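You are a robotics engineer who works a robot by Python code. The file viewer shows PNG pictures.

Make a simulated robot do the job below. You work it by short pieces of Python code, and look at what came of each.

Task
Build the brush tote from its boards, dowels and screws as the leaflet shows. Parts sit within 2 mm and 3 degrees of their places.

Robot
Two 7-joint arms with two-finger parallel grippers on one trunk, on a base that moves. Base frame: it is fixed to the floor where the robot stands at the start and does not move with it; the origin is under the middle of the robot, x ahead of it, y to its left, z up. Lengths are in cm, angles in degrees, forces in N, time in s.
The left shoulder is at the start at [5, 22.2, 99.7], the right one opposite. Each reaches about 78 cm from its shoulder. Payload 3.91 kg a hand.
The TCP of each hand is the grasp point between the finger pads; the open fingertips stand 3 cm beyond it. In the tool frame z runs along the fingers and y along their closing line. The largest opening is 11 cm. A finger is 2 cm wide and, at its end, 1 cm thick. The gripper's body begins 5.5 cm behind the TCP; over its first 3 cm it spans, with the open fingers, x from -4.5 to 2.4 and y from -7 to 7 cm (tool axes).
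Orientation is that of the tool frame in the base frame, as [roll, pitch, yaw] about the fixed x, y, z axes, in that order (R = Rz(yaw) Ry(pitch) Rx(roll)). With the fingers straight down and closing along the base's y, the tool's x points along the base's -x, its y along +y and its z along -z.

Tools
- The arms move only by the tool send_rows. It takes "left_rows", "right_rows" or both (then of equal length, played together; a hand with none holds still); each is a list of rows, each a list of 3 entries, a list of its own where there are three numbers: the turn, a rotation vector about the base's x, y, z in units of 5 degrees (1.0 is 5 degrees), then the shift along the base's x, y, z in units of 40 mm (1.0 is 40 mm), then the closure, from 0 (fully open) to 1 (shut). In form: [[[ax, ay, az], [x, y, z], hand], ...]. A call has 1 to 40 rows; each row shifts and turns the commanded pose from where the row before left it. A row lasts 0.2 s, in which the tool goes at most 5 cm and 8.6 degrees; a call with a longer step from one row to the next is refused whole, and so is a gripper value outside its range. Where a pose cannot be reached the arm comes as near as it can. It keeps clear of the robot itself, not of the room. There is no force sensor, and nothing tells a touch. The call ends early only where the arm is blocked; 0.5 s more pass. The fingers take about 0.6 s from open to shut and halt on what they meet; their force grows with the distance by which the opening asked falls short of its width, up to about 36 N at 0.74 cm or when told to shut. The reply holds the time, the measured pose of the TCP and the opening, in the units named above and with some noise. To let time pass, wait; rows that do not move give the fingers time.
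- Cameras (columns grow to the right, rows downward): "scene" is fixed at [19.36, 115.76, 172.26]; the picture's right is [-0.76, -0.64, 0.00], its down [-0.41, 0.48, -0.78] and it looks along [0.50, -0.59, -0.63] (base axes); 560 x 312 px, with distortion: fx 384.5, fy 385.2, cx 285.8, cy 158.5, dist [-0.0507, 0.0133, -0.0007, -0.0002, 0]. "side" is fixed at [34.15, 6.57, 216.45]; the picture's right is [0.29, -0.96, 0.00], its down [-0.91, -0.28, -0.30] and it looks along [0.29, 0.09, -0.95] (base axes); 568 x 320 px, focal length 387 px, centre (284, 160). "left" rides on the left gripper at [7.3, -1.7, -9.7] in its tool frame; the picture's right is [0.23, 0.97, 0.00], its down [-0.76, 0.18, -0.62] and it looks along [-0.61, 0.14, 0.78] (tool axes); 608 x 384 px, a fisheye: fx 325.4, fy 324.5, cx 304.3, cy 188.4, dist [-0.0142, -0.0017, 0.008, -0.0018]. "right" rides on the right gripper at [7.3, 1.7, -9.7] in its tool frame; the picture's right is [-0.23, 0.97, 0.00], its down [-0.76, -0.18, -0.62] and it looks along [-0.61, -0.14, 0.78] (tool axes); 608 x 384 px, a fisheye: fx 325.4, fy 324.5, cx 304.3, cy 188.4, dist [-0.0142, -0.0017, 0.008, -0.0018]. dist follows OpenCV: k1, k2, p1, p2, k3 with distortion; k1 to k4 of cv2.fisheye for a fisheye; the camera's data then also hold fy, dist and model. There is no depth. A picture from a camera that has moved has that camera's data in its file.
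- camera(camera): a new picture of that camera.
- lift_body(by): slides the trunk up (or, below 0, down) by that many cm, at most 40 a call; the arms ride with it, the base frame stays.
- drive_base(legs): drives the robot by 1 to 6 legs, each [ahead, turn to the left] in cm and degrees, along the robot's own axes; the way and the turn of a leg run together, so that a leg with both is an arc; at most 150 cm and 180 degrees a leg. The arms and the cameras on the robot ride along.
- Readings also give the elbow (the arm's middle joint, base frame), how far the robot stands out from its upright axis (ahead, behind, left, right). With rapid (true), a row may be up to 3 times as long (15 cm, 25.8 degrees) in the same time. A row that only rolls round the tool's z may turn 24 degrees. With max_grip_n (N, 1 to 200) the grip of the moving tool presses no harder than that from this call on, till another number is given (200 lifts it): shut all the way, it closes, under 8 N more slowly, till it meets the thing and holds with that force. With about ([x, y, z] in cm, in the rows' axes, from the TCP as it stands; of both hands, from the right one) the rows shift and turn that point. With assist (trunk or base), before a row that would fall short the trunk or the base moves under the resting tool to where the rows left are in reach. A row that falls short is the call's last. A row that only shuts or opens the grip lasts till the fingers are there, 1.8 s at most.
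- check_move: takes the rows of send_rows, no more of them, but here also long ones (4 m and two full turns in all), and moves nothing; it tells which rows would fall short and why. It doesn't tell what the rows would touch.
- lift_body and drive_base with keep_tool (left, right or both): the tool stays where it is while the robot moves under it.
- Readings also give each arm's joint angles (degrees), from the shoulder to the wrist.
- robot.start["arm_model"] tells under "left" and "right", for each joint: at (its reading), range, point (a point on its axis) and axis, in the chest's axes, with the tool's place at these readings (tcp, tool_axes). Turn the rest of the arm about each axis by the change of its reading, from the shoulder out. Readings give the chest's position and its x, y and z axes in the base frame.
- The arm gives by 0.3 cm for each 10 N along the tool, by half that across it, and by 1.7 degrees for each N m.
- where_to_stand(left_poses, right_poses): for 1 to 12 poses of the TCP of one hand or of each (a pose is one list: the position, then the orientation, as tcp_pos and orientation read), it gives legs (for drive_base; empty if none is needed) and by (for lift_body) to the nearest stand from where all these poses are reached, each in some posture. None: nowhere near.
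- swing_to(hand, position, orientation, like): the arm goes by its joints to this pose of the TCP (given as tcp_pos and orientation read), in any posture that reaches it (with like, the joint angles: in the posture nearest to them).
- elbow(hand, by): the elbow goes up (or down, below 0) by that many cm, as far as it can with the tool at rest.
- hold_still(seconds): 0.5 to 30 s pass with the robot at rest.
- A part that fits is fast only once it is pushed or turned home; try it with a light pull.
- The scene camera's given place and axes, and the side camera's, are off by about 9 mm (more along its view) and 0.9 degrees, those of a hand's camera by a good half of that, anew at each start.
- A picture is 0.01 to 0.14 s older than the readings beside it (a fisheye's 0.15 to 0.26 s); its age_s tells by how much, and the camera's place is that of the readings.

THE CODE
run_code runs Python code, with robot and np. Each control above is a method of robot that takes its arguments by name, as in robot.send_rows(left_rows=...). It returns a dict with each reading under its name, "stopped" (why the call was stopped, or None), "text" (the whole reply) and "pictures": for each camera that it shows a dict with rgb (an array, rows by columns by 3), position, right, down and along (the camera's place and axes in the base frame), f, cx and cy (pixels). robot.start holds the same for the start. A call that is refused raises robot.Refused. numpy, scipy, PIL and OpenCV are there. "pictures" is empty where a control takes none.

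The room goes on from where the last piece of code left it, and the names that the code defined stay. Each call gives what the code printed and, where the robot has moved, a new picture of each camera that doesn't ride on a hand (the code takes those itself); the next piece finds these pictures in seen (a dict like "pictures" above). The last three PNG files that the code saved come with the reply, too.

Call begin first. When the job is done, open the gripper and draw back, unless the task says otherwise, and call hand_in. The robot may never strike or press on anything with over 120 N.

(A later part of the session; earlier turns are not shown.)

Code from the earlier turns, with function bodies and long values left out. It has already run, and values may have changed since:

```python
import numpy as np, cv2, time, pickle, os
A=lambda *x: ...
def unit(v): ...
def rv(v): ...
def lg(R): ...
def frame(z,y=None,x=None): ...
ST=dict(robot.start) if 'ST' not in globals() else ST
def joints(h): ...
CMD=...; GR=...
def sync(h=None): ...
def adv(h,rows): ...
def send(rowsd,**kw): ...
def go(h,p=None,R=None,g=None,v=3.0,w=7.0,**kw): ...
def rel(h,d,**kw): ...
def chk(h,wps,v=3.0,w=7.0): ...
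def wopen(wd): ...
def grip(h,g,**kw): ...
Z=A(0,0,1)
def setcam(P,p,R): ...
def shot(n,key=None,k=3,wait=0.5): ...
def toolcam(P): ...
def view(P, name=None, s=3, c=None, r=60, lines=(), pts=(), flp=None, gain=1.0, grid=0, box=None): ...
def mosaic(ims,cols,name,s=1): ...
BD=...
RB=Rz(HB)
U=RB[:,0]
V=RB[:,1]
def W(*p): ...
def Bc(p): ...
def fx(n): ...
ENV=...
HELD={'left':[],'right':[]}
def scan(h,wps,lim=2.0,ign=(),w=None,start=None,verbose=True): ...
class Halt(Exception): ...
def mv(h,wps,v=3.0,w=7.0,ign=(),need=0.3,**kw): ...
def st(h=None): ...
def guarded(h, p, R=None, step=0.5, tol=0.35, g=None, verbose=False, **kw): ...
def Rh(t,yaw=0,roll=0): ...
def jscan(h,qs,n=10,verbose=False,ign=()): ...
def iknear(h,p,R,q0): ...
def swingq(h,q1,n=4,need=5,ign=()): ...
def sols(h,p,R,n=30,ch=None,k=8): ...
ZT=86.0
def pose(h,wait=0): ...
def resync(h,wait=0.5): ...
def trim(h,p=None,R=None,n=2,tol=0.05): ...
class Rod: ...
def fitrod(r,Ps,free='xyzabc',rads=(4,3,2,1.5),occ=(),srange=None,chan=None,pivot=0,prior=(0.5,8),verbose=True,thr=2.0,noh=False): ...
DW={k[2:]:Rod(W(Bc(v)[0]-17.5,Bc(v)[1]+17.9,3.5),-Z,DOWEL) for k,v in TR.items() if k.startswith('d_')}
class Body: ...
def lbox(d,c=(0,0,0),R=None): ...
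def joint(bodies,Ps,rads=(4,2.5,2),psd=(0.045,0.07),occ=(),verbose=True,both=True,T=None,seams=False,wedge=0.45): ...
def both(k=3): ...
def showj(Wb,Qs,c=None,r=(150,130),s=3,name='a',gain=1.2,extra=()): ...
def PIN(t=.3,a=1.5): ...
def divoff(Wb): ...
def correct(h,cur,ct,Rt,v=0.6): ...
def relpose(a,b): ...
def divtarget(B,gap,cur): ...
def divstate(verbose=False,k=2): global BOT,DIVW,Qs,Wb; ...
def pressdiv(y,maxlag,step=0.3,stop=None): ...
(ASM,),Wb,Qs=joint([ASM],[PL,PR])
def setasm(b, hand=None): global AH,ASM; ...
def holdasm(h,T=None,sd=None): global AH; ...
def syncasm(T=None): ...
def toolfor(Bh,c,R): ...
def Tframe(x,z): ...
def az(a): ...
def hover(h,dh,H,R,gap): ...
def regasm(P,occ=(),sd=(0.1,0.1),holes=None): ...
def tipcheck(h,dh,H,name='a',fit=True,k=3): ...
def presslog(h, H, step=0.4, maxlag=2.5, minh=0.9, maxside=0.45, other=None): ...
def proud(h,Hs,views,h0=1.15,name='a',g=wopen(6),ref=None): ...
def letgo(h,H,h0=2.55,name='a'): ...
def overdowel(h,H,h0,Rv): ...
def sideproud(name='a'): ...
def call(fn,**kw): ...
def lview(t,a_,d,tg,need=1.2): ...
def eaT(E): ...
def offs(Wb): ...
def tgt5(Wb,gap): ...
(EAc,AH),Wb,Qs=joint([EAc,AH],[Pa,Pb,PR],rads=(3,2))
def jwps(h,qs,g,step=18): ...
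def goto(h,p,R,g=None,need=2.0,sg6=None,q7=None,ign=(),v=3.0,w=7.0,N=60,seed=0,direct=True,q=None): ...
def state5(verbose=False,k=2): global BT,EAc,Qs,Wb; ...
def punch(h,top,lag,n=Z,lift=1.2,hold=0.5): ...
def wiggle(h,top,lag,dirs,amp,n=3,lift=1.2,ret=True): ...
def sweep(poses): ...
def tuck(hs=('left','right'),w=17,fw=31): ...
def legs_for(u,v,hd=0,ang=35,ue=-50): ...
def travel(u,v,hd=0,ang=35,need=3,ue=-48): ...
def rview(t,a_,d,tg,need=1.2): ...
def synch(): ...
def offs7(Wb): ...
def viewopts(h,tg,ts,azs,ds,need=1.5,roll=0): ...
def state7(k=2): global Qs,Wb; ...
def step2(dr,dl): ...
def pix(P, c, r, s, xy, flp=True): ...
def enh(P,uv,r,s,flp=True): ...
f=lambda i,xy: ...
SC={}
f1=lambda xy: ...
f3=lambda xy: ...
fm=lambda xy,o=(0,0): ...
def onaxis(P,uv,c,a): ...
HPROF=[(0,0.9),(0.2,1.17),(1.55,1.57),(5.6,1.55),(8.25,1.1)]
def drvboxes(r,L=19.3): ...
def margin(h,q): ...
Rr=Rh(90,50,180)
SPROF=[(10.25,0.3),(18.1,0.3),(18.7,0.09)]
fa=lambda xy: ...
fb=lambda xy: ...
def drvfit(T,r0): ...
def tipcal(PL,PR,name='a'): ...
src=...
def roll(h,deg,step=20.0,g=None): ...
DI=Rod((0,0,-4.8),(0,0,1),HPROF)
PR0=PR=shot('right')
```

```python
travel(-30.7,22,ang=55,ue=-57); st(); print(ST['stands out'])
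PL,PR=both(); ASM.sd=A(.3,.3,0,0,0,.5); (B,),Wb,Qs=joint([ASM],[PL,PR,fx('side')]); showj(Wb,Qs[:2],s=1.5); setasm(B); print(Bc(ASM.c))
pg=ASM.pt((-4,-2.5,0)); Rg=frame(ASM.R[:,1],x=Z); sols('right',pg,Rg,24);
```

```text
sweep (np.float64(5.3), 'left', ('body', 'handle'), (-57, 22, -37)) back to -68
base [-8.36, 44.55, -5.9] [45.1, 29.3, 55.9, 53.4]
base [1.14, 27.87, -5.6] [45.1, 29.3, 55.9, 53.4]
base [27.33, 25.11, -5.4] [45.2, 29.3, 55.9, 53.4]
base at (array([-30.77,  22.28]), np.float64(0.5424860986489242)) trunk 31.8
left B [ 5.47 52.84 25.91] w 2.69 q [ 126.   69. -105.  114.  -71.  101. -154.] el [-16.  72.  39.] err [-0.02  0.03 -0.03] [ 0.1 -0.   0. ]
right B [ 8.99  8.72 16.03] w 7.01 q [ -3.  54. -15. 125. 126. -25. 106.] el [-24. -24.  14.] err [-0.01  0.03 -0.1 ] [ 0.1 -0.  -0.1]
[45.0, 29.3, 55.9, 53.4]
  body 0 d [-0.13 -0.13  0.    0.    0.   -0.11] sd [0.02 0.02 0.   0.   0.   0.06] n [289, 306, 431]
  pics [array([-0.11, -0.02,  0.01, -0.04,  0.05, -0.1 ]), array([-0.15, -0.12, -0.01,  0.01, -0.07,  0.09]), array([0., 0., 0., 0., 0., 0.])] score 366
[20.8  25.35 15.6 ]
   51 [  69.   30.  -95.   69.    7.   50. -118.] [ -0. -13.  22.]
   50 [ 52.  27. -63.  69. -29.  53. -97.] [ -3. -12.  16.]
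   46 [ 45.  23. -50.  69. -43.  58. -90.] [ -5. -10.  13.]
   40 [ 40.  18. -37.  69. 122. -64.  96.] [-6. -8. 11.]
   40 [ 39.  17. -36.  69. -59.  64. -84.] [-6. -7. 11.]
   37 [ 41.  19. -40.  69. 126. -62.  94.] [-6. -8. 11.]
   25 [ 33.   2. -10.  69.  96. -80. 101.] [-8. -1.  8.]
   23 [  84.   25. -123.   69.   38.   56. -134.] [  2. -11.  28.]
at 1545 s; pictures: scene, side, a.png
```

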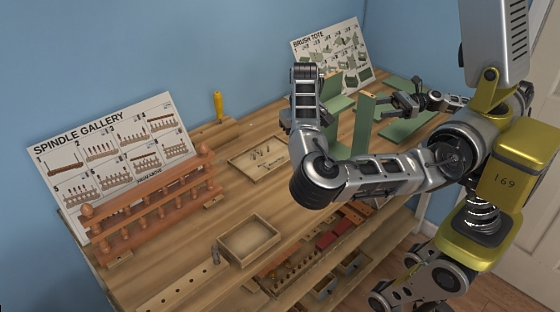

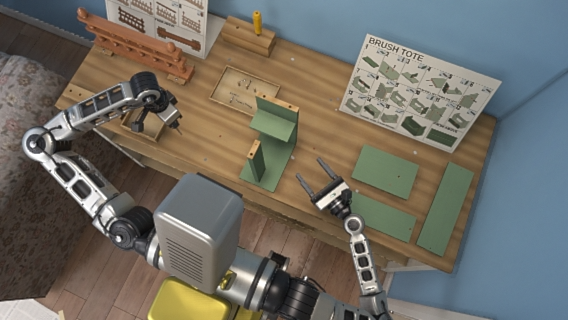

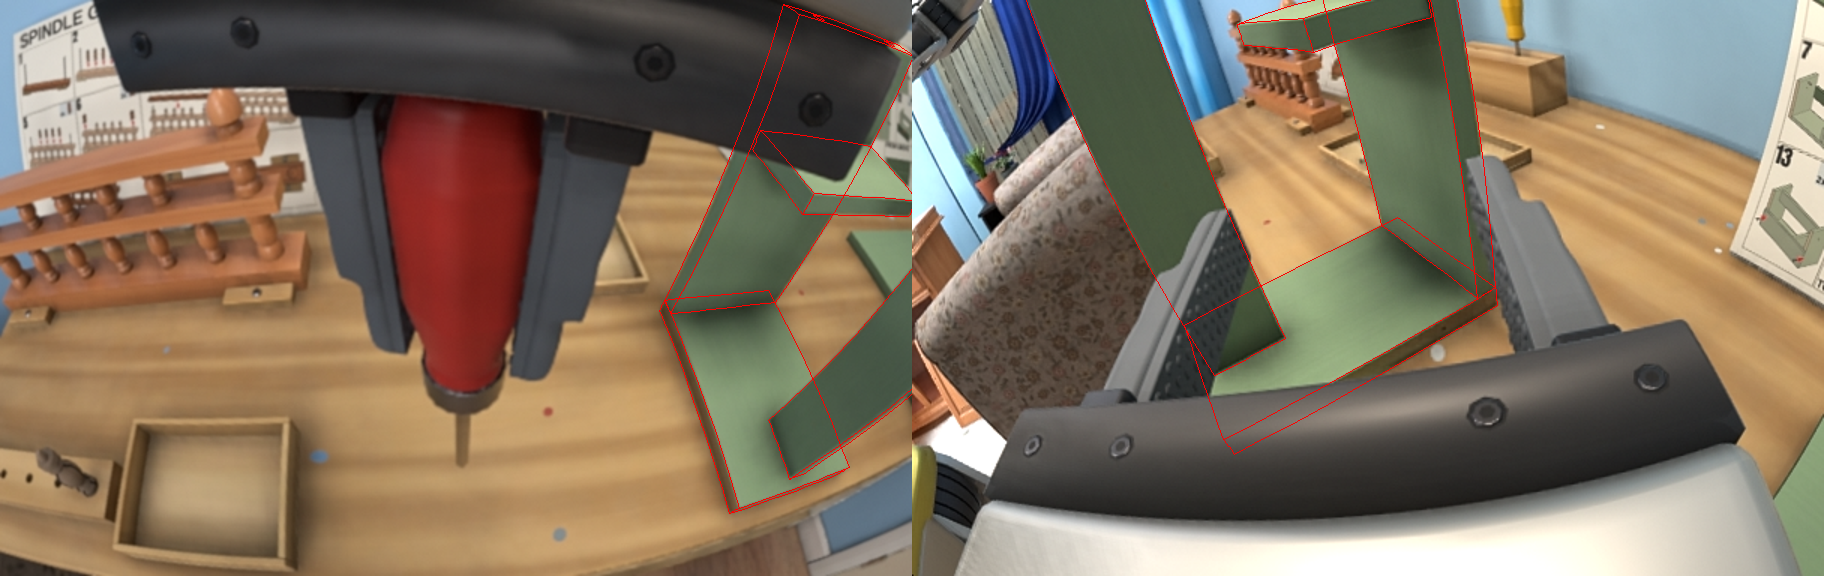

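```python
goto('left',W(8,70,28),Rh(12,-60,0),need=3); st('left')
goto('right',pg-Rg[:,2]*11+Z*1,Rg,g=wopen(5),sg6=1,need=2.5); st('right')
mv('right',[(pg-Rg[:,2]*8.5,Rg,wopen(4.2),1.5)]); trim('right')
PL,PR=both(); ASM.sd=A(.15,.15,0,0,0,.3); (B,),Wb,Qs=joint([ASM],[PL,PR]); showj(Wb,Qs,s=1.5); setasm(B)
pg=ASM.pt((-4,-2.5,0)); Rg=frame(ASM.R[:,1],x=Z); print(((pg-Qs[1]['tool'][0])@RB).round(2))
```

```text
left B [ 7.99 70.05 28.08] w 2.69 q [ 137.   80. -116.   86.  -74.  104.  127.] el [-21.  74.  36.] err [-0.01  0.05  0.08] [-0.  -0.1 -0.1]
right B [22.98  8.34 24.06] w 5.01 q [  34.  -17.   36.   85.   90.  -90. -172.] el [-8.  8.  9.] err [ 2.34 -3.52 11.46] [42.3 71.5  3.9]
Traceback (most recent call last):
  File "code204", line 4, in <module>
    mv('right',[(pg-Rg[:,2]*8.5,Rg,wopen(4.2),1.5)]); trim('right')
    ~~^^^^^^^^^^^^^^^^^^^^^^^^^^^^^^^^^^^^^^^^^^^^^^
Halt: right hand would fall short: row 1, 2 (row 1: joint 7 at its end (1 is at the shoulder); short by 1.2 cm and 0.0 degrees; another posture of the arm reaches the last pose; with assist the robot looks for a place from which the rows are in reach)
at 1566 s; pictures: scene, side
```

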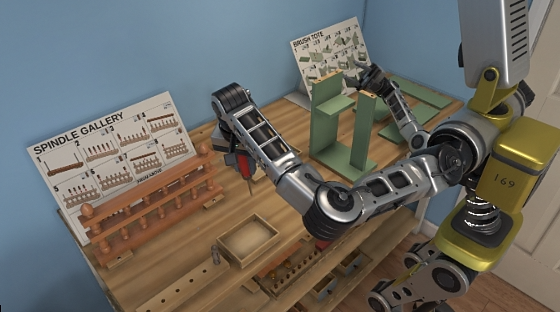

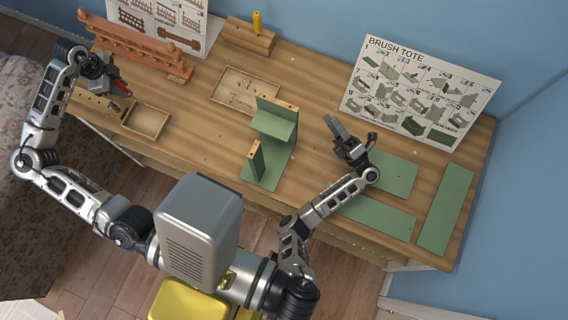

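```python
print(ST['text'][:1200]); resync('right'); st('right')
S=fx('side'); C_=fx('scene')
mosaic([view(P,None,3,c=W(15,5,5),r=(170,110),lines=sum([b.lines(P) for b in BD.values()],[])) for P in(S,C_)],2,'a')
```

```text
t: 1565.6
left_tcp_pos: [70.58, 68.89, 114.1]
left_orientation: [-179.9, 11.9, 113.9]
left_grip_width: 2.69
left_joint angles: [136.7, 80.2, -115.7, 85.8, -73.9, 103.9, 127.2]
left_elbow: [42.24, 75.16, 122.38]
right_tcp_pos: [79.16, 5.95, 110.06]
right_orientation: [-57.7, -6.9, -34.1]
right_grip_width: 5.01
right_joint angles: [34.2, -17.3, 36.0, 84.6, 90.2, -90.0, -172.3]
right_elbow: [48.08, 8.51, 94.81]
right hand out of reach, approached as far as the arm can: row 6 (row 6: joint 7 at its end (1 is at the shoulder); short by 0.7 cm and 6.0 degrees)
right joints allow a turn about the tool's z of: [340.0, 0.0]
trunk travel left (down, up): [-42.0, 6.3]
robot x, y, heading: [26.9, 25.43, -5.1]
stands out: [58.8, 29.3, 57.4, 34.7]
chest position: [27.16, 25.31, 117.81]
chest axes: [[0.9957, -0.0925, -0.0001], [0.0925, 0.9957, -0.0001], [0.0001, 0.0001, 1.0]]
right B [22.98  8.32 24.05] w 5.01 q [  34.  -17.   36.   85.   90.  -90. -172.] el [-8.  8.  9.] err [-0.06  0.01 -0.05] [-0.1  0.   0. ]
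at 1566 s; pictures: scene, side
```

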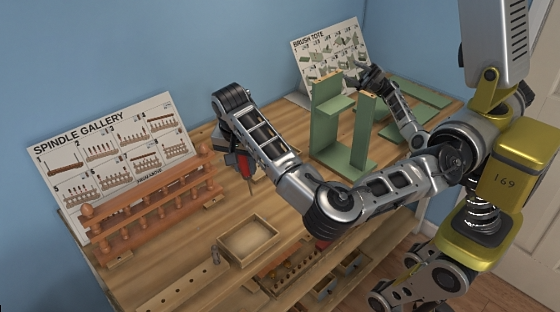

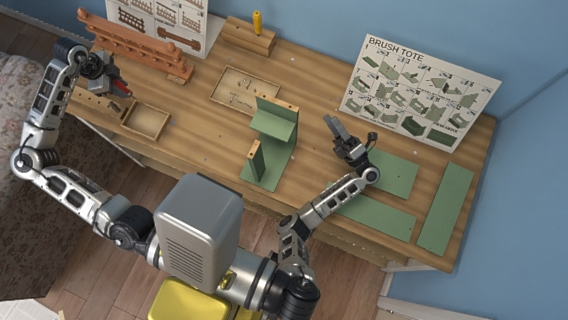

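```python
src='''
def send(rowsd,**kw):
    n=max(len(v) for v in rowsd.values())
    for h in rowsd:
        while len(rowsd[h])<n: rowsd[h].append([[0,0,0],[0,0,0],rowsd[h][-1][2]])
    for i in range(0,n,40):
        r=call('send_rows',**{h+'_rows':v[i:i+40] for h,v in rowsd.items()},**kw)
        for h,v in rowsd.items(): adv(h,v[i:i+40])
        short=[l for l in r['text'].split(chr(10)) if 'out of reach' in l or 'short by' in l]
        if r.get('stopped') or short:
            for h in rowsd: sync(h)
            raise Halt('stopped: %s %s'%(r.get('stopped'),short))
    return r
'''
open('lib32.py','w').write(src); exec(src)
ppre=pg-Rg[:,2]*14+Z*5; q1=iknear('right',ppre,Rg,[60,35,-80,80,-10,50,-110]); print(q1.round(0))
print(jscan('right',[q1],n=10,verbose=True))
```

```text
[  65.   48.  -79.   73.   -8.   64. -103.]
   [29. 10. 26.] [0.5 0.8 0.3] el [-6.  5.  9.] ('upper', 'table') 5.9
   [33. 10. 27.] [0.7 0.7 0.2] el [-5.  2. 10.] ('upper', 'table') 6.0
   [37.  9. 29.] [0.8 0.6 0.1] el [-4. -1. 12.] ('upper', 'table') 6.6
   [38.  8. 31.] [0.9 0.4 0.2] el [-3. -4. 13.] ('upper', 'table') 7.7
   [39.  8. 34.] [0.9 0.4 0.3] el [-2. -7. 14.] ('upper', 'sideA') 9.0
   [37.  9. 35.] [0.8 0.4 0.5] el [ -2. -10.  16.] ('body', 'bottom') 8.3
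   [34. 11. 34.] [0.6 0.6 0.5] el [ -2. -13.  18.] ('body', 'bottom') 7.2
   [31. 13. 31.] [0.4 0.8 0.5] el [ -3. -15.  20.] ('body', 'bottom') 6.1
   [26. 12. 24.] [0.2 0.9 0.3] el [ -4. -18.  21.] ('fing', 'bottom') 3.4
   [21.  9. 17.] [ 0.  1. -0.] el [ -6. -20.  23.] ('fing', 'bottom') 7.3
(np.float64(3.4), ('fing', 'bottom'))
at 1566 s; pictures: none, as the robot has not moved
```

```python
ppre=pg-Rg[:,2]*22+Z*7; q1=iknear('right',ppre,Rg,[60,55,-80,80,-10,60,-110]); print(q1.round(0))
swingq('right',q1,n=5,need=5); resync('right'); st('right')
mv('right',[(pg-Rg[:,2]*12+Z*1,Rg,wopen(4.2)),(pg-Rg[:,2]*8.5,Rg,wopen(4.2),1.5)]); trim('right'); st('right')
PL,PR=both(); ASM.sd=A(.15,.15,0,0,0,.3); (B,),Wb,Qs=joint([ASM],[PL,PR]); showj(Wb,Qs,s=1.5,name='d'); setasm(B)
pg=ASM.pt((-4,-2.5,0)); Rg=frame(ASM.R[:,1],x=Z); print(((pg-Qs[1]['tool'][0])@RB).round(2))
```

```text
[  67.   54.  -78.   67.   -7.   76. -102.]
 swung (np.float64(5.9), ('upper', 'table')) [  65.   53.  -74.   67.  -10.   77. -100.] asked [  67.   54.  -78.   67.   -7.   76. -102.]
right B [20.56  0.83 18.47] w 5.01 q [  65.   54.  -74.   67.  -10.   77. -100.] el [ -7. -23.  24.] err [-0.01  0.02 -0.13] [ 0.  -0.   0.1]
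right B [20.73 14.42 11.48] w 4.24 q [  58.   39.  -76.   69.  -12.   60. -107.] el [ -4. -17.  19.] err [ 0.06  0.06 -0.12] [-0.2  0.1  0.3]
  body 0 d [0.1  0.2  0.   0.   0.   0.06] sd [0.04 0.04 0.   0.   0.   0.08] n [130, 257]
  pics [array([ 0.01,  0.05, -0.05,  0.12, -0.02,  0.01]), array([-0.02, -0.07, -0.03,  0.05, -0.02,  0.03])] score 132
[0.11 8.65 0.01]
at 1578 s; pictures: scene, side, d.png
```

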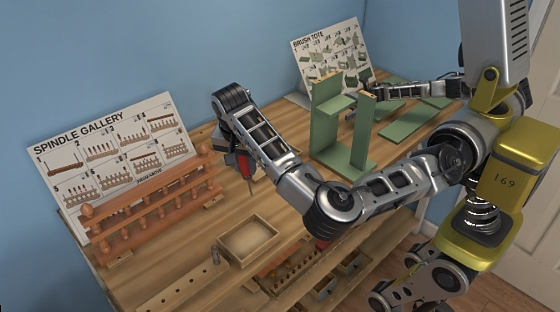

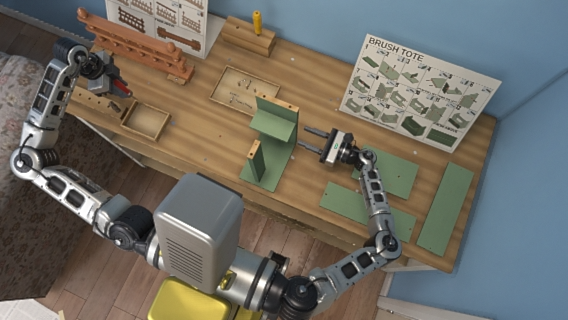

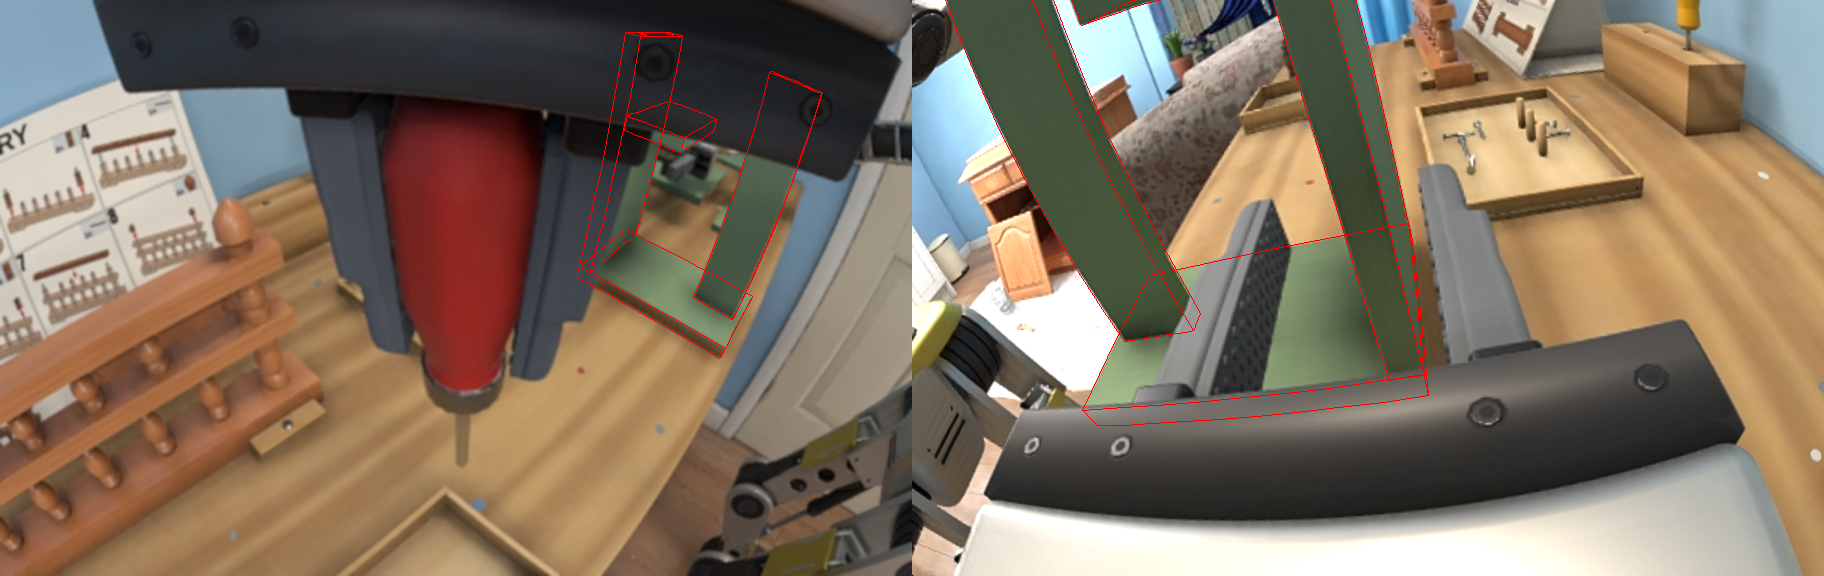

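```python
print(scan('right',[(pg,Rg)])); ok=guarded('right',pg,Rg,step=1.5,verbose=True)
if not ok: raise Halt('contact')
trim('right',n=1); grip('right',wopen(2.2)); grip('right',1.0); print(ST['right_grip_width']); resync('right')
ASM.holes=[]; holdasm('right',sd=PIN(.2,1)); print(AH.c,lg(AH.R@np.round(AH.R).T)); AH.c[1]=0; AH.R=np.round(AH.R)
R0=CMD['right'][1]; rel('right',Z*2.0,v=0.5)
for i in range(3):
    PL,PR=both(2); AH.sd=A(.2,.05,.2,.5,1,2); (AH,),Wb,Qs=joint([AH],[PR],verbose=False); print(AH.c,lg(AH.R@np.round(AH.R).T),'hand turn',(lg(PR['tool'][1]@R0.T)@RB).round(2),ST['right_grip_width'],((PR['tool'][0]-CMD['right'][0])@RB).round(2)); call('hold_still',seconds=1.5)
showj(Wb,Qs,s=1.5,name='e')
```

```text
near: fing/bottom 1.3@0, body/bottom 1.5@0
1.2596133179273437
  lag [0.08, -0.19, -0.04, 0.01, 0.04, -0.01]
1.58
[4.08 0.04 2.49] [-0.08 -0.25  0.08]
[4.13 0.01 2.43] [ 0.2  -0.23 -0.06] hand turn [-0.15  0.09 -0.01] 1.58 [ 0.01 -0.06 -0.  ]
[4.13 0.01 2.43] [ 0.21 -0.21 -0.08] hand turn [-0.15  0.08 -0.1 ] 1.58 [ 0.02 -0.05  0.  ]
[4.14 0.01 2.43] [ 0.22 -0.21 -0.1 ] hand turn [-0.15  0.08 -0.1 ] 1.58 [ 0.02 -0.05 -0.  ]
at 1594 s; pictures: scene, side, e.png
```

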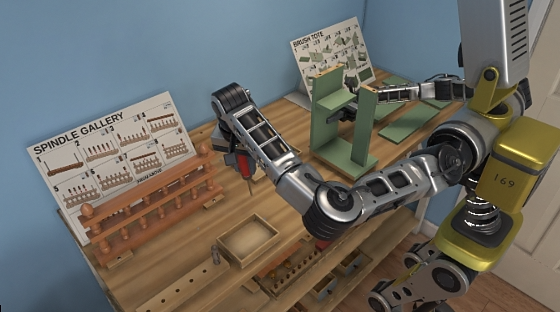

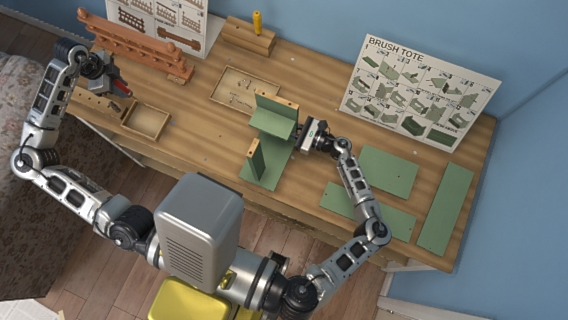

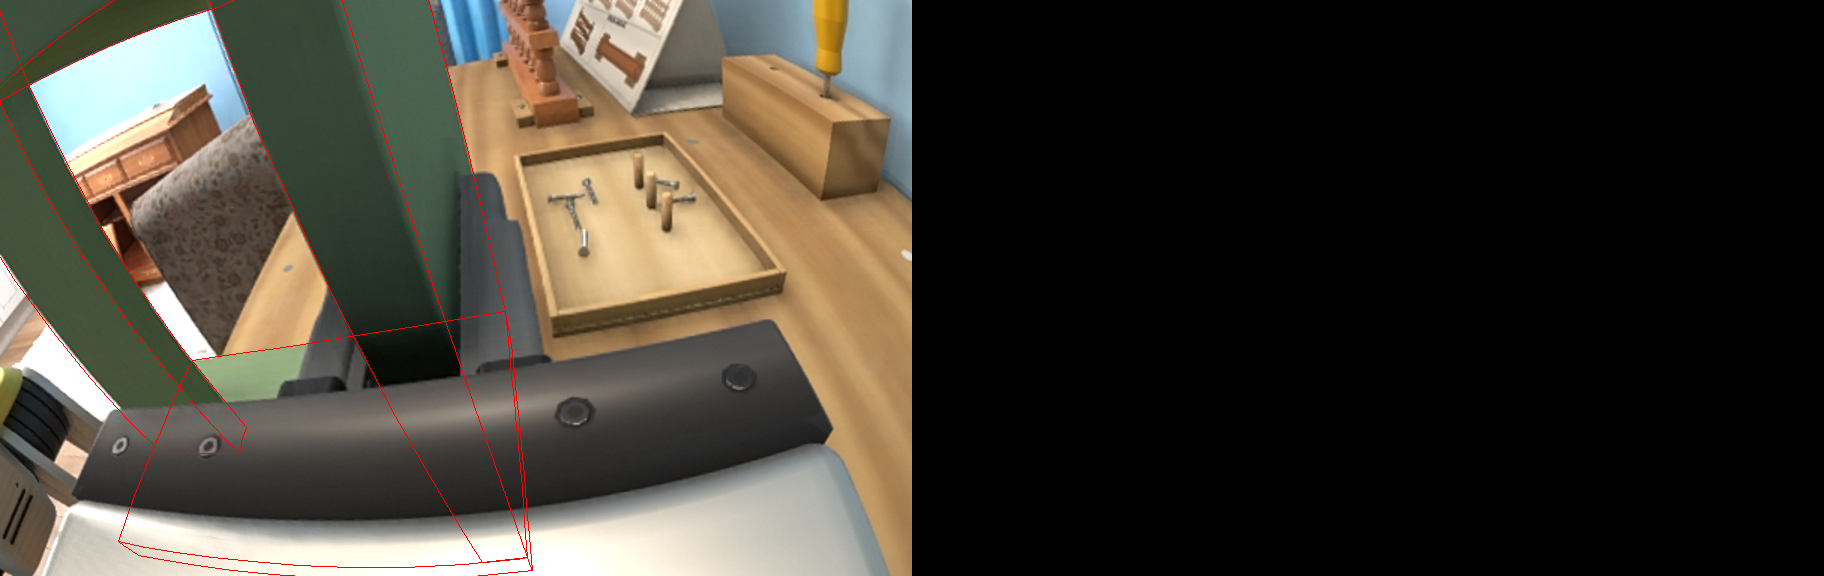

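```python
AH=Body(AH.c,np.round(AH.R),AH.boxes,sd=PIN(.2,1),hand='right'); syncasm()
Rt=Tframe(-Z,U); ct=W(3.8,47,14.0); pF,RF=toolfor(AH,ct,Rt); print(Bc(pF),(RF.T@RB).round(2))
p0,R0=CMD['right']; ax=R0[:,2]; pa=W(15,23,24)
wps=[(p0+Z*6,None),(pa,R0)]+[(pa,rv(ax*a)@R0) for a in(45,90,135)]+[(pa,RF),(W(9,34,23),RF),(pF+Z*4,RF),(pF+Z*1.2,RF,None,1.0)]
print(chk('right',[w_+(None,)*(3-len(w_)) for w_ in wps])); print(scan('right',wps))
mv('right',wps[:4],v=2,w=4.5,need=1); PR=shot('right'); (A2,),_,_=joint([AH],[PR],verbose=False); print(A2.c,lg(A2.R@np.round(A2.R).T)); st('right')
mv('right',wps[4:],v=2,w=4.5,need=1); syncasm(); st('right')
PR=shot('right'); (AH,),Wb,Qs=joint([AH],[PR]); print(AH.c,lg(AH.R@np.round(AH.R).T))
```

```text
[ 3.81 44.57 18.14] [[ 0.  0. -1.]
 [-1. -0.  0.]
 [ 0.  1.  0.]]
every row is in reach
  near: held:bottom/table 1.2@8, held:handle/table 1.2@8
1.2000000000000024
[4.11 0.01 2.48] [ 0.1  -0.27  0.04]
right B [15.   23.08 24.08] w 1.58 q [  88.   43. -102.   98.   16.   35.  -23.] el [ -2. -18.  31.] err [-0.    0.08  0.08] [-0.2 -0.   0.3]
  near: held:bottom/table 1.2@4, held:handle/table 1.2@4
right B [ 3.85 44.64 19.37] w 1.58 q [ 67.  11. -90. 100.  45.  -0.  23.] el [ 2. -3. 20.] err [0.04 0.07 0.03] [-0.3 -0.  -0.1]
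  body 0 d [-0.02 -0.    0.07  0.03 -0.27  0.16] sd [0.01 0.01 0.01 0.03 0.07 0.08] n [171]
  pics [array([-0.,  0.,  0., -0., -0.,  0.])] score 51
[4.12 0.01 2.5 ] [ 0.03 -0.27  0.16]
at 1609 s; pictures: scene, side
```

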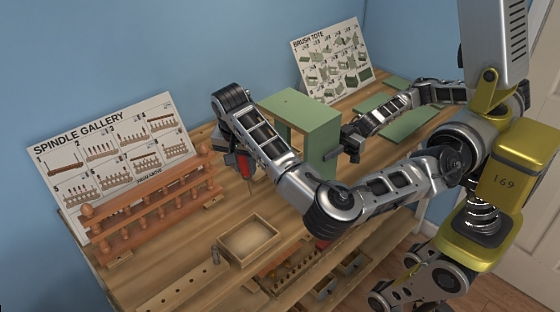

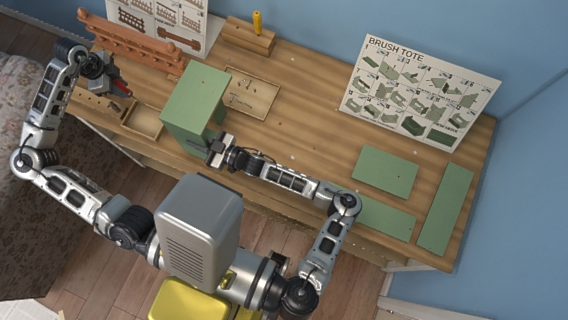

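```python
import inspect,os,glob,re
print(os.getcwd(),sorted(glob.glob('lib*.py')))
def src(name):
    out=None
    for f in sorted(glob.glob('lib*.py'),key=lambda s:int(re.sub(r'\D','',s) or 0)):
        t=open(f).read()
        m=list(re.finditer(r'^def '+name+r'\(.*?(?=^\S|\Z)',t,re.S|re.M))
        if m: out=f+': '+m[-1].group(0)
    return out
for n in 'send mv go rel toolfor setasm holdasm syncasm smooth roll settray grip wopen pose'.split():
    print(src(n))
```

```text
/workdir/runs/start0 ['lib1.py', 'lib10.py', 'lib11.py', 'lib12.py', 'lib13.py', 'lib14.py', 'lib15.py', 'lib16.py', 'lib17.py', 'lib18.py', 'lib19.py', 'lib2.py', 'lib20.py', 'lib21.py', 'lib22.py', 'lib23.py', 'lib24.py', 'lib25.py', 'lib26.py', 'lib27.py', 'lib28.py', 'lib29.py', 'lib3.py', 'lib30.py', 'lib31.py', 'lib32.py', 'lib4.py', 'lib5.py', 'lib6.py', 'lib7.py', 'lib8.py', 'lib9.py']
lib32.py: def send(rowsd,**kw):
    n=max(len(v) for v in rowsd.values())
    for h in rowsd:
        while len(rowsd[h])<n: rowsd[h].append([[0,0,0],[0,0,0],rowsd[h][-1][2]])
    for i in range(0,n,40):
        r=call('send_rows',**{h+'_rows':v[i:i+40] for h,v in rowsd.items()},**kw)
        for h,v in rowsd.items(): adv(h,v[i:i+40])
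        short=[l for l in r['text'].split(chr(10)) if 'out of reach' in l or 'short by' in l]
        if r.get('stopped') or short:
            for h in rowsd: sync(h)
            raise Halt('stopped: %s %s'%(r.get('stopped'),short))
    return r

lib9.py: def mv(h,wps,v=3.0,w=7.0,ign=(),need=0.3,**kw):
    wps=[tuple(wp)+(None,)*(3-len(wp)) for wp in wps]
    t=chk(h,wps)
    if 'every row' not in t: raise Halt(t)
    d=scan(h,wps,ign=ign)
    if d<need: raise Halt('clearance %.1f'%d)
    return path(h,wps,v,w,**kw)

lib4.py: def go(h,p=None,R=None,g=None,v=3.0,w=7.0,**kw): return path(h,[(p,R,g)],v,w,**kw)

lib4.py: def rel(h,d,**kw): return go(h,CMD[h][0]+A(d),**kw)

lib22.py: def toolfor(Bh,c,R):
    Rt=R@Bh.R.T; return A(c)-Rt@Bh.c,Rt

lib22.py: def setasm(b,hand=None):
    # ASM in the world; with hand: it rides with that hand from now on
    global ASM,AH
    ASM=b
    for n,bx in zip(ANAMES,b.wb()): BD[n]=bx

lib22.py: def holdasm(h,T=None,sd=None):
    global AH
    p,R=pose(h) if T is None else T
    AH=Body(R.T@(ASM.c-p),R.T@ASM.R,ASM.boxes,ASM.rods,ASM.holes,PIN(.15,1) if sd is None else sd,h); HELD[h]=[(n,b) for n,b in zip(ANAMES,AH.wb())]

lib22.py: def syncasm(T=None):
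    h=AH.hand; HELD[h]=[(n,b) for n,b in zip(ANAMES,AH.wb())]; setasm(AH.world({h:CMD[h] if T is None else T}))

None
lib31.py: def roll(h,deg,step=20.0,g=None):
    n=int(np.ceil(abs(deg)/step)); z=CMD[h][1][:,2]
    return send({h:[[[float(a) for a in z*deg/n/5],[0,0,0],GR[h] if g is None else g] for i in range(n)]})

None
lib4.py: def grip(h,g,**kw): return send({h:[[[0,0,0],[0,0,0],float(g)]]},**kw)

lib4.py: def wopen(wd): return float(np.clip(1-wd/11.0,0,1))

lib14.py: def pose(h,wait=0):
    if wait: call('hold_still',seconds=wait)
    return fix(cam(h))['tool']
at 1609 s; pictures: none, as the robot has not moved
```

```python
np.set_printoptions(precision=2,suppress=True,linewidth=200)
for k,b in BD.items(): print(k,Bc(b.c),b.d if hasattr(b,'d') else vars(b).keys())
for k,b in ENV.items(): print('ENV',k,Bc(b.c),b.d if hasattr(b,'d') else '')
print(DW); print(SC)
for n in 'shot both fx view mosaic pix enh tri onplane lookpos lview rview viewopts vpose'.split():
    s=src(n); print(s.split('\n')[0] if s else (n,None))
```

```text
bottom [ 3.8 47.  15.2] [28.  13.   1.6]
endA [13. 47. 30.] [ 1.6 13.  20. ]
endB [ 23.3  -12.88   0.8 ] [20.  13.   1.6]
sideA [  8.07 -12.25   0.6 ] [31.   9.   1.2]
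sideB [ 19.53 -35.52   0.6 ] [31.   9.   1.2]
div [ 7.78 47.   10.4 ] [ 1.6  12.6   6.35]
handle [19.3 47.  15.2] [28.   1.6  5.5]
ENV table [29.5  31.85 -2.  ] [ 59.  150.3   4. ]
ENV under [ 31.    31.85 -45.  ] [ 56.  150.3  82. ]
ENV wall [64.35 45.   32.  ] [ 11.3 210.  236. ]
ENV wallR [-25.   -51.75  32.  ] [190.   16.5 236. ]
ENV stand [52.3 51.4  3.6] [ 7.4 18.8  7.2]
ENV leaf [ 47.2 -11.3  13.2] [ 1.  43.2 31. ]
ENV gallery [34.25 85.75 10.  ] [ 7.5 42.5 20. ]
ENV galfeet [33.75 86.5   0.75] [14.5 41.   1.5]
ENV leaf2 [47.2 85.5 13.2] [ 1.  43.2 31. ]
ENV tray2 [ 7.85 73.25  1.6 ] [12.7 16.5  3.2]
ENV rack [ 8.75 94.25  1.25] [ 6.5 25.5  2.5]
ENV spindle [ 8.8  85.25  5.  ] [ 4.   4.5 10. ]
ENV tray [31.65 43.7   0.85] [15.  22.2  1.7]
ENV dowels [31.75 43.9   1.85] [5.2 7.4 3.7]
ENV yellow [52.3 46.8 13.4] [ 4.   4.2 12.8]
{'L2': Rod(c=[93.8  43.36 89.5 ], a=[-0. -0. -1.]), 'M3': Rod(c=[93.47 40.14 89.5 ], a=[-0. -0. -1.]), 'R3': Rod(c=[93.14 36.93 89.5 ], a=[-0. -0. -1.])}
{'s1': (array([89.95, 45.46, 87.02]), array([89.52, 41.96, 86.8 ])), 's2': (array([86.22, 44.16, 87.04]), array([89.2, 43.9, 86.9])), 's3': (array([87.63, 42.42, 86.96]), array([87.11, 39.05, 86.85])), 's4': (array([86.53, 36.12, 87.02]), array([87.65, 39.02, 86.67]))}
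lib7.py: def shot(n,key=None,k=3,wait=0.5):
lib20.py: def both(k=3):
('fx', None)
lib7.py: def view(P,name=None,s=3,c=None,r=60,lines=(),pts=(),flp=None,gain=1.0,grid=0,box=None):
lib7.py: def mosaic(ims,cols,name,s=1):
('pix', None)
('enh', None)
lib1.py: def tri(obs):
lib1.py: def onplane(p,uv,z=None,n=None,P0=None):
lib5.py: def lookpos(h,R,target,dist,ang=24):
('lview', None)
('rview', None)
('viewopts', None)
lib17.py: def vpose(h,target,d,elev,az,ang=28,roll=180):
at 1609 s; pictures: none, as the robot has not moved
```

```python
h='right'
Rt=Tframe(-Z,U); ct=W(3.8,47,14.0); pF,RF=toolfor(AH,ct,Rt)
resync(h); print(Bc(CMD[h][0]),Bc(pF),lg(RF@CMD[h][1].T))
go(h,pF+Z*0.5,RF,v=0.5); resync(h); print(Bc(CMD[h][0]),lg(RF@CMD[h][1].T))
ok=guarded(h,pF-Z*0.3,RF,step=0.16,tol=0.15,verbose=True)
p,R=pose(h,0.5); print(ok,Bc(p),Bc(CMD[h][0]),lg(RF@R.T))
P=shot('right'); view(P,'b1',s=2,flp=False)
```

```text
[ 3.85 44.61 19.38] [ 3.8  44.52 18.13] [-0.1  -0.13  0.14]
[ 3.84 44.49 18.63] [-0.05 -0.17  0.19]
  contact: step 4/5 lag [-0.02, -0.21, -0.01, 0.15]
False [ 3.69 44.45 18.17] [ 3.81 44.52 17.99] [ 0.07  0.18 -0.37]
at 1614 s; pictures: scene, side, b1.png
```

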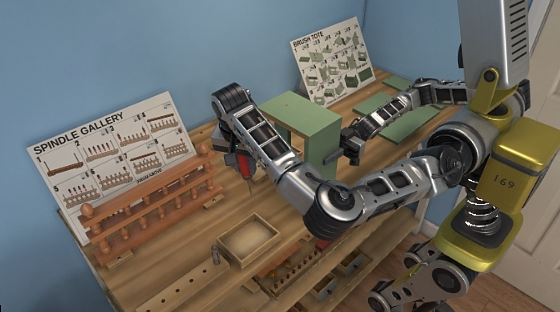

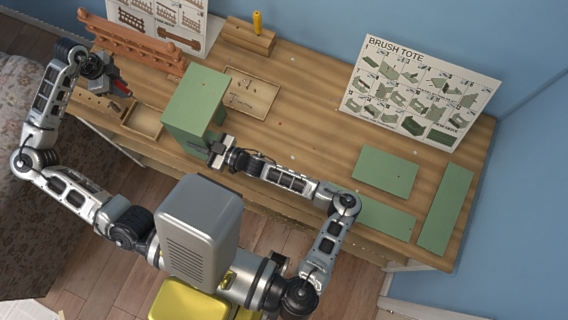

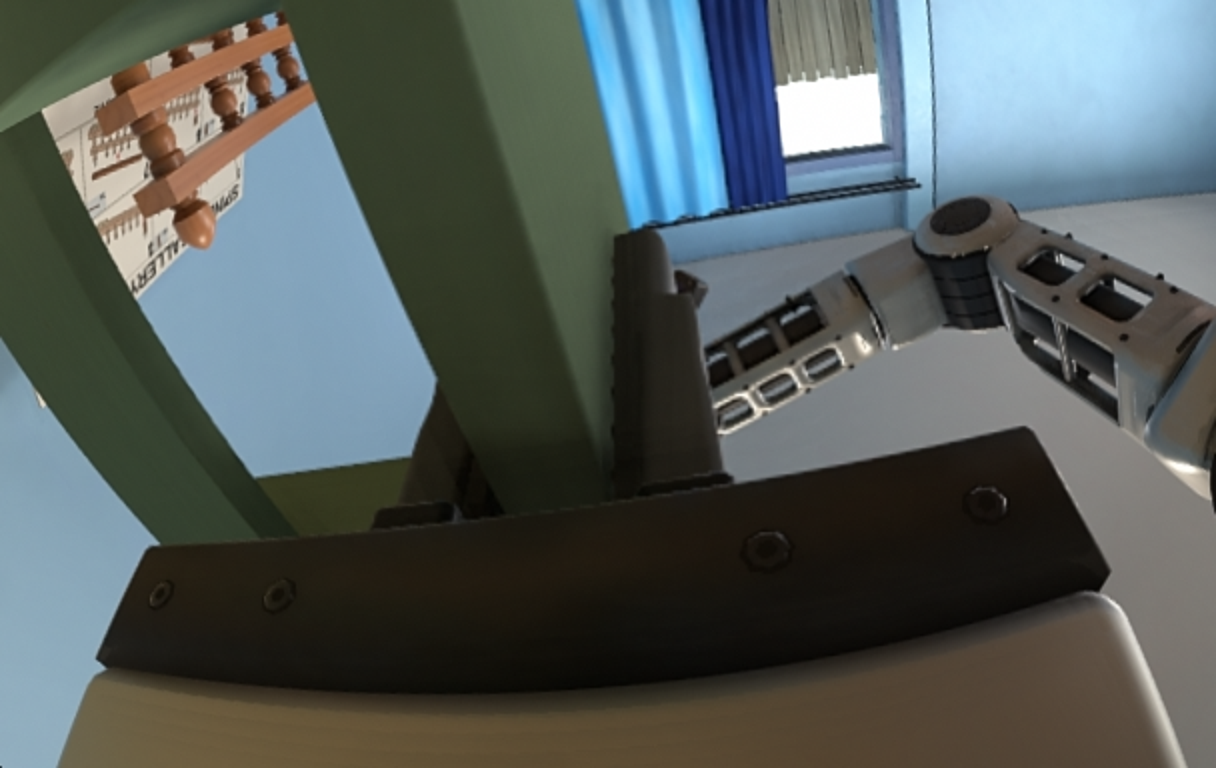

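```python
p,R=pose(h)
go(h,p+Z*0.0,R,v=0.5); T=pose(h,0.5); syncasm(T); print(Bc(ASM.c),(RB.T@ASM.R).round(3))
grip(h,wopen(1.9)); grip(h,wopen(2.6)); grip(h,wopen(3.6))
HELD[h]=[]
print(ST['right_grip_width'])
P=shot('right'); view(P,'b2',s=1.5,flp=True)
print(chk(h,[(CMD[h][0]-V*9,CMD[h][1],None)]))
print(scan(h,[(CMD[h][0]-V*9,CMD[h][1],None)]))
```

```text
[ 3.67 47.   14.07] [[ 0.01 -0.01  1.  ]
 [ 0.    1.    0.01]
 [-1.    0.    0.01]]
3.59
every row is in reach
  near: fing/bottom 1.0@0
0.9731696616975039
at 1617 s; pictures: scene, side, b2.png
```

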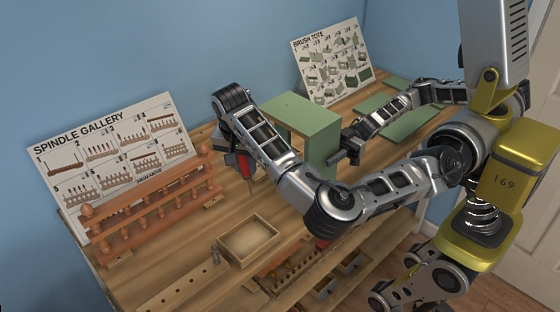

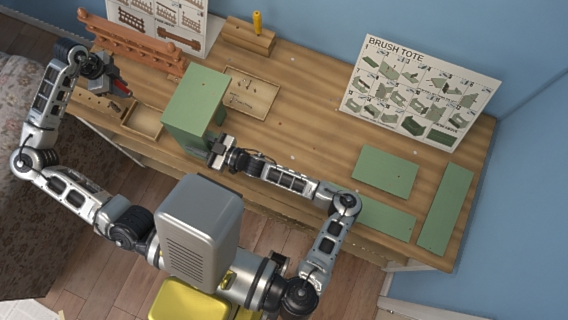

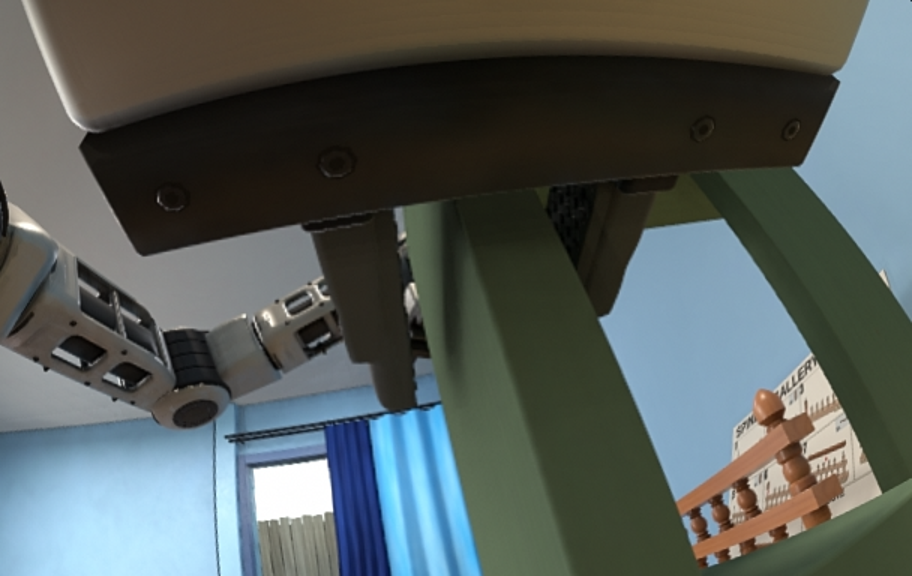

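```python
Rn=Tframe(-Z,U); c=ASM.c.copy(); c[2]=ZT+14.0
setasm(Body(c,Rn,ASM.boxes,ASM.rods,ASM.holes,PIN(.3,1)))
mv(h,[(CMD[h][0]-V*12,CMD[h][1],None)],v=1.5)
print(joints(h).round(0),Bc(CMD[h][0]))
P=shot('right'); view(P,'b3',s=2,flp=True,lines=[l for b in ASM.wb() for l in b.edges()] if hasattr(ASM.wb()[0],'edges') else ())
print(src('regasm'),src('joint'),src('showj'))
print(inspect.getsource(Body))
```

```text
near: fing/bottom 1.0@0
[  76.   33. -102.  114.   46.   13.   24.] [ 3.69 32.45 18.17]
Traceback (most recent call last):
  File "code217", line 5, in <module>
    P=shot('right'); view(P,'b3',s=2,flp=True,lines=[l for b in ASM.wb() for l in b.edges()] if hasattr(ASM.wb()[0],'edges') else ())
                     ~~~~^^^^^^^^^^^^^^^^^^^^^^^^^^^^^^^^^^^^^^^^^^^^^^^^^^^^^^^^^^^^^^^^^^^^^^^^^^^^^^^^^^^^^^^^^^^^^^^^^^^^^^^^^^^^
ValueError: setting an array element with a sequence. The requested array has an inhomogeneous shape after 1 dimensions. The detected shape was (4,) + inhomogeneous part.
at 1620 s; pictures: scene, side
```

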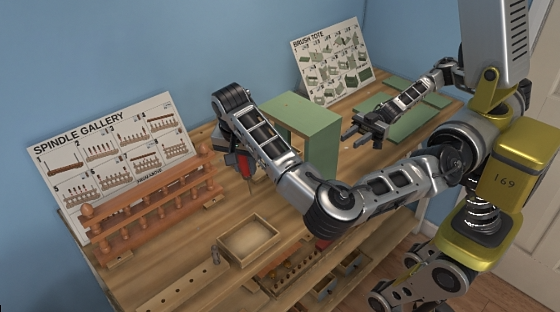

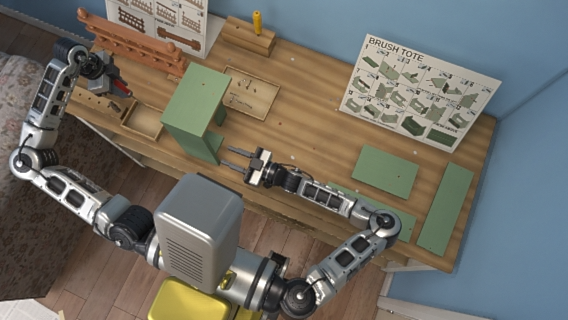

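```python
P=shot('right'); view(P,'b3',s=2,flp=True)
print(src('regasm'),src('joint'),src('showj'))
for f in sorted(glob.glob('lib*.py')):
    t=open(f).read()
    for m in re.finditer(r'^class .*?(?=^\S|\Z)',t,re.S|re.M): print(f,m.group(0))
```

```text
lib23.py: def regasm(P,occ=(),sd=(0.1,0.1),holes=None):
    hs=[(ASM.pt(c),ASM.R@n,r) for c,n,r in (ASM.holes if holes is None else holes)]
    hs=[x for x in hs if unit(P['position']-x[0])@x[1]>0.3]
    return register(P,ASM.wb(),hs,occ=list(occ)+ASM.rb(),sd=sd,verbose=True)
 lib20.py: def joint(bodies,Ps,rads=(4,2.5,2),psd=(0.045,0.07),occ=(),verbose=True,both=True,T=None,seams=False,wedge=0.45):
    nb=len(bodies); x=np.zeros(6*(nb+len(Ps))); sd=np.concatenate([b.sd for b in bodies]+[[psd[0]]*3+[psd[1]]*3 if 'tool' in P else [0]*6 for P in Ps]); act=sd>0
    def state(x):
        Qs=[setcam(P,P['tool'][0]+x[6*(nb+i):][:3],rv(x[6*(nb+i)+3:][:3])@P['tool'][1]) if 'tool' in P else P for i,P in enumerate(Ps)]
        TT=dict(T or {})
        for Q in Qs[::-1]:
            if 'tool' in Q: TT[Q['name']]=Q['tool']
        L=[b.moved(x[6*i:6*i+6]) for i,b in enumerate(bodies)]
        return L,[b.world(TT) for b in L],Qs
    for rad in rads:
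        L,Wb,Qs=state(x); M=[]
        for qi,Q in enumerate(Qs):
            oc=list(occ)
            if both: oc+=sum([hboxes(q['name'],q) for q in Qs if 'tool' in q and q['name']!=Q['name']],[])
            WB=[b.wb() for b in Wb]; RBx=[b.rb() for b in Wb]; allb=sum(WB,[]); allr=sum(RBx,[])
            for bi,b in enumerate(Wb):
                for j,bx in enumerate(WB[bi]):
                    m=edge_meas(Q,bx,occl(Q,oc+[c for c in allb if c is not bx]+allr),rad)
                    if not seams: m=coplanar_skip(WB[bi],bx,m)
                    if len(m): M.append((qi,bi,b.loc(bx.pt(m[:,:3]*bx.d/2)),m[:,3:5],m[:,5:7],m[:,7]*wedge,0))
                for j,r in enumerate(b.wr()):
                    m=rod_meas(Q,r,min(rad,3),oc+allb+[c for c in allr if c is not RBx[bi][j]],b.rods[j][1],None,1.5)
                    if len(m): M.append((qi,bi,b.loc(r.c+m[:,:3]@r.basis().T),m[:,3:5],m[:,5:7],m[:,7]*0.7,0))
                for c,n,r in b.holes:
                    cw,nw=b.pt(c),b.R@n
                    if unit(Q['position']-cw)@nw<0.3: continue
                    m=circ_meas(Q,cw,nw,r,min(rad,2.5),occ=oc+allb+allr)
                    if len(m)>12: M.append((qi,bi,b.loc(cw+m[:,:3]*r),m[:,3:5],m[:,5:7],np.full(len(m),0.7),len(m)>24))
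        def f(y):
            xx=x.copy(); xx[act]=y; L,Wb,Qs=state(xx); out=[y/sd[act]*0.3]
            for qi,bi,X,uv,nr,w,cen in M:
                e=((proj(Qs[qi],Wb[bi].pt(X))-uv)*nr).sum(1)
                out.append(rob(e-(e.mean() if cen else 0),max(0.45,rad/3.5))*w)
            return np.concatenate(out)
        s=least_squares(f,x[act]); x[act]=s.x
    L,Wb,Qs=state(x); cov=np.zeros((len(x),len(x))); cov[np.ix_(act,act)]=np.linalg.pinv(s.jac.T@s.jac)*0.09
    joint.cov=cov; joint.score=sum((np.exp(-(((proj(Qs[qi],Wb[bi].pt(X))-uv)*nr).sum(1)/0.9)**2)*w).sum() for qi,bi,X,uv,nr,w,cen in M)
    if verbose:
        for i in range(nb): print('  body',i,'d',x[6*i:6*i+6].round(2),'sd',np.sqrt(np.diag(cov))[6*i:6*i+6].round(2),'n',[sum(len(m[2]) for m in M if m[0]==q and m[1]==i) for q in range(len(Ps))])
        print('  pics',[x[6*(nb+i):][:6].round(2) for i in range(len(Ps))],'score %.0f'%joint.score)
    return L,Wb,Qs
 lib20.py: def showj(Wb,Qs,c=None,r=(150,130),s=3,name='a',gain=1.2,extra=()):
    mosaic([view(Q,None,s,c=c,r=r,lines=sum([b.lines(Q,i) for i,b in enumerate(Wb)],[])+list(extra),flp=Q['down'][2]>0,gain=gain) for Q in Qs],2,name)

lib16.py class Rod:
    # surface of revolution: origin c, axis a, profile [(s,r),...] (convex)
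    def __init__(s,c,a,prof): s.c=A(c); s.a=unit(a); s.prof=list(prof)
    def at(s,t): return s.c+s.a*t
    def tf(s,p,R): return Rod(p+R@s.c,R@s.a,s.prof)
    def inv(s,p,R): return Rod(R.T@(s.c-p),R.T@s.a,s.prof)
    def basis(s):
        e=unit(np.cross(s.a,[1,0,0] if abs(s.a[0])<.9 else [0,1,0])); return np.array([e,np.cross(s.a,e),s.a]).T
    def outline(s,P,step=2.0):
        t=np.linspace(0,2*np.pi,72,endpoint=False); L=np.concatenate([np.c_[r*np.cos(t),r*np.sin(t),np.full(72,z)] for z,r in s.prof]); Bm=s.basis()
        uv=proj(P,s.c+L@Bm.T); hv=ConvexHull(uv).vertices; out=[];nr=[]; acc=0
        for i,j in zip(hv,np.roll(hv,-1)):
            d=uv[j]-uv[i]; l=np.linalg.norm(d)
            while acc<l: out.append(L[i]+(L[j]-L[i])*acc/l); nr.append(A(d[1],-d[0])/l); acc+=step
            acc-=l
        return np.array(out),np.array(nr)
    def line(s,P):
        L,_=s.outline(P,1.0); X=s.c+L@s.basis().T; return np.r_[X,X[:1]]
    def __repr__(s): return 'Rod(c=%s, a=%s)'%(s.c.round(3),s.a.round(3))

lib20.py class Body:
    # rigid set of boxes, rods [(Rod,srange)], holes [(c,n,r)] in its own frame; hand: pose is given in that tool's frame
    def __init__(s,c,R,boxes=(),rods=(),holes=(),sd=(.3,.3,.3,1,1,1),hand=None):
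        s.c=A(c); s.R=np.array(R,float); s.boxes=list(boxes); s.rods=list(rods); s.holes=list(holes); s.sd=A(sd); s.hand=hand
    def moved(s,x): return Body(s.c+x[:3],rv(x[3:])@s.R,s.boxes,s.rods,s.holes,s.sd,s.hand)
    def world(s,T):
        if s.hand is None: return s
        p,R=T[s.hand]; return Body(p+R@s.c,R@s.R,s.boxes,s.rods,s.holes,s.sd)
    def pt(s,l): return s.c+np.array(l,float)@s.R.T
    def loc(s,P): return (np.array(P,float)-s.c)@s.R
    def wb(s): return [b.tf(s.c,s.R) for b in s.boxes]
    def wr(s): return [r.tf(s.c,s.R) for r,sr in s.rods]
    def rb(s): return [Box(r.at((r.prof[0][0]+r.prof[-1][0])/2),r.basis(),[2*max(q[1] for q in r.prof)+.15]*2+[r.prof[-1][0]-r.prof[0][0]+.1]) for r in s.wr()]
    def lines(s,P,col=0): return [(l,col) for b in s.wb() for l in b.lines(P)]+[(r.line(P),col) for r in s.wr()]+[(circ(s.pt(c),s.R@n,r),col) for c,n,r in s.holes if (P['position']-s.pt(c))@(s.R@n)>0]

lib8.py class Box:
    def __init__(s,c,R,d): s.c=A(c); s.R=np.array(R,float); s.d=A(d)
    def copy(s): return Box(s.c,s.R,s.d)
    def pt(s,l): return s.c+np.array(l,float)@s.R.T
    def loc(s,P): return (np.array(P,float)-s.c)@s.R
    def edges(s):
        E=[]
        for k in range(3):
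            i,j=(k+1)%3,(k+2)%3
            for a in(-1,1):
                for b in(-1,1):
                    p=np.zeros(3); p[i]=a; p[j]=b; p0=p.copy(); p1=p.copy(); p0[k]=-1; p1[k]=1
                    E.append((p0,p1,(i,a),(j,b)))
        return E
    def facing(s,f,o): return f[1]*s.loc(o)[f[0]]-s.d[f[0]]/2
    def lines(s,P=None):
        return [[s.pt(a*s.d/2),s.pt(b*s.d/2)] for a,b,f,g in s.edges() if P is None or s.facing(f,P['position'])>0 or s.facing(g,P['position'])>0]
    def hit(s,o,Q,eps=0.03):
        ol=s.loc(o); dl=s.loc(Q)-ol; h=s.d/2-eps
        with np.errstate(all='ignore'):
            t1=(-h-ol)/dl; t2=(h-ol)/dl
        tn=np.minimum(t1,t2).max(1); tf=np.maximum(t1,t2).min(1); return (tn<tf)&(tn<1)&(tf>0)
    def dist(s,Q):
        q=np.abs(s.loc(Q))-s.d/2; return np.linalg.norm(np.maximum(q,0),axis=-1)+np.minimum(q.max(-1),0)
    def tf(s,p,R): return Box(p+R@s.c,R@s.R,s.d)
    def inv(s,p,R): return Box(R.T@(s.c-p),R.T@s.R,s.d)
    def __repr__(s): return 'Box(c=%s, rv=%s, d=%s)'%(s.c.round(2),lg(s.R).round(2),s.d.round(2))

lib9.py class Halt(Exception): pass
at 1620 s; pictures: scene, side, b3.png
```

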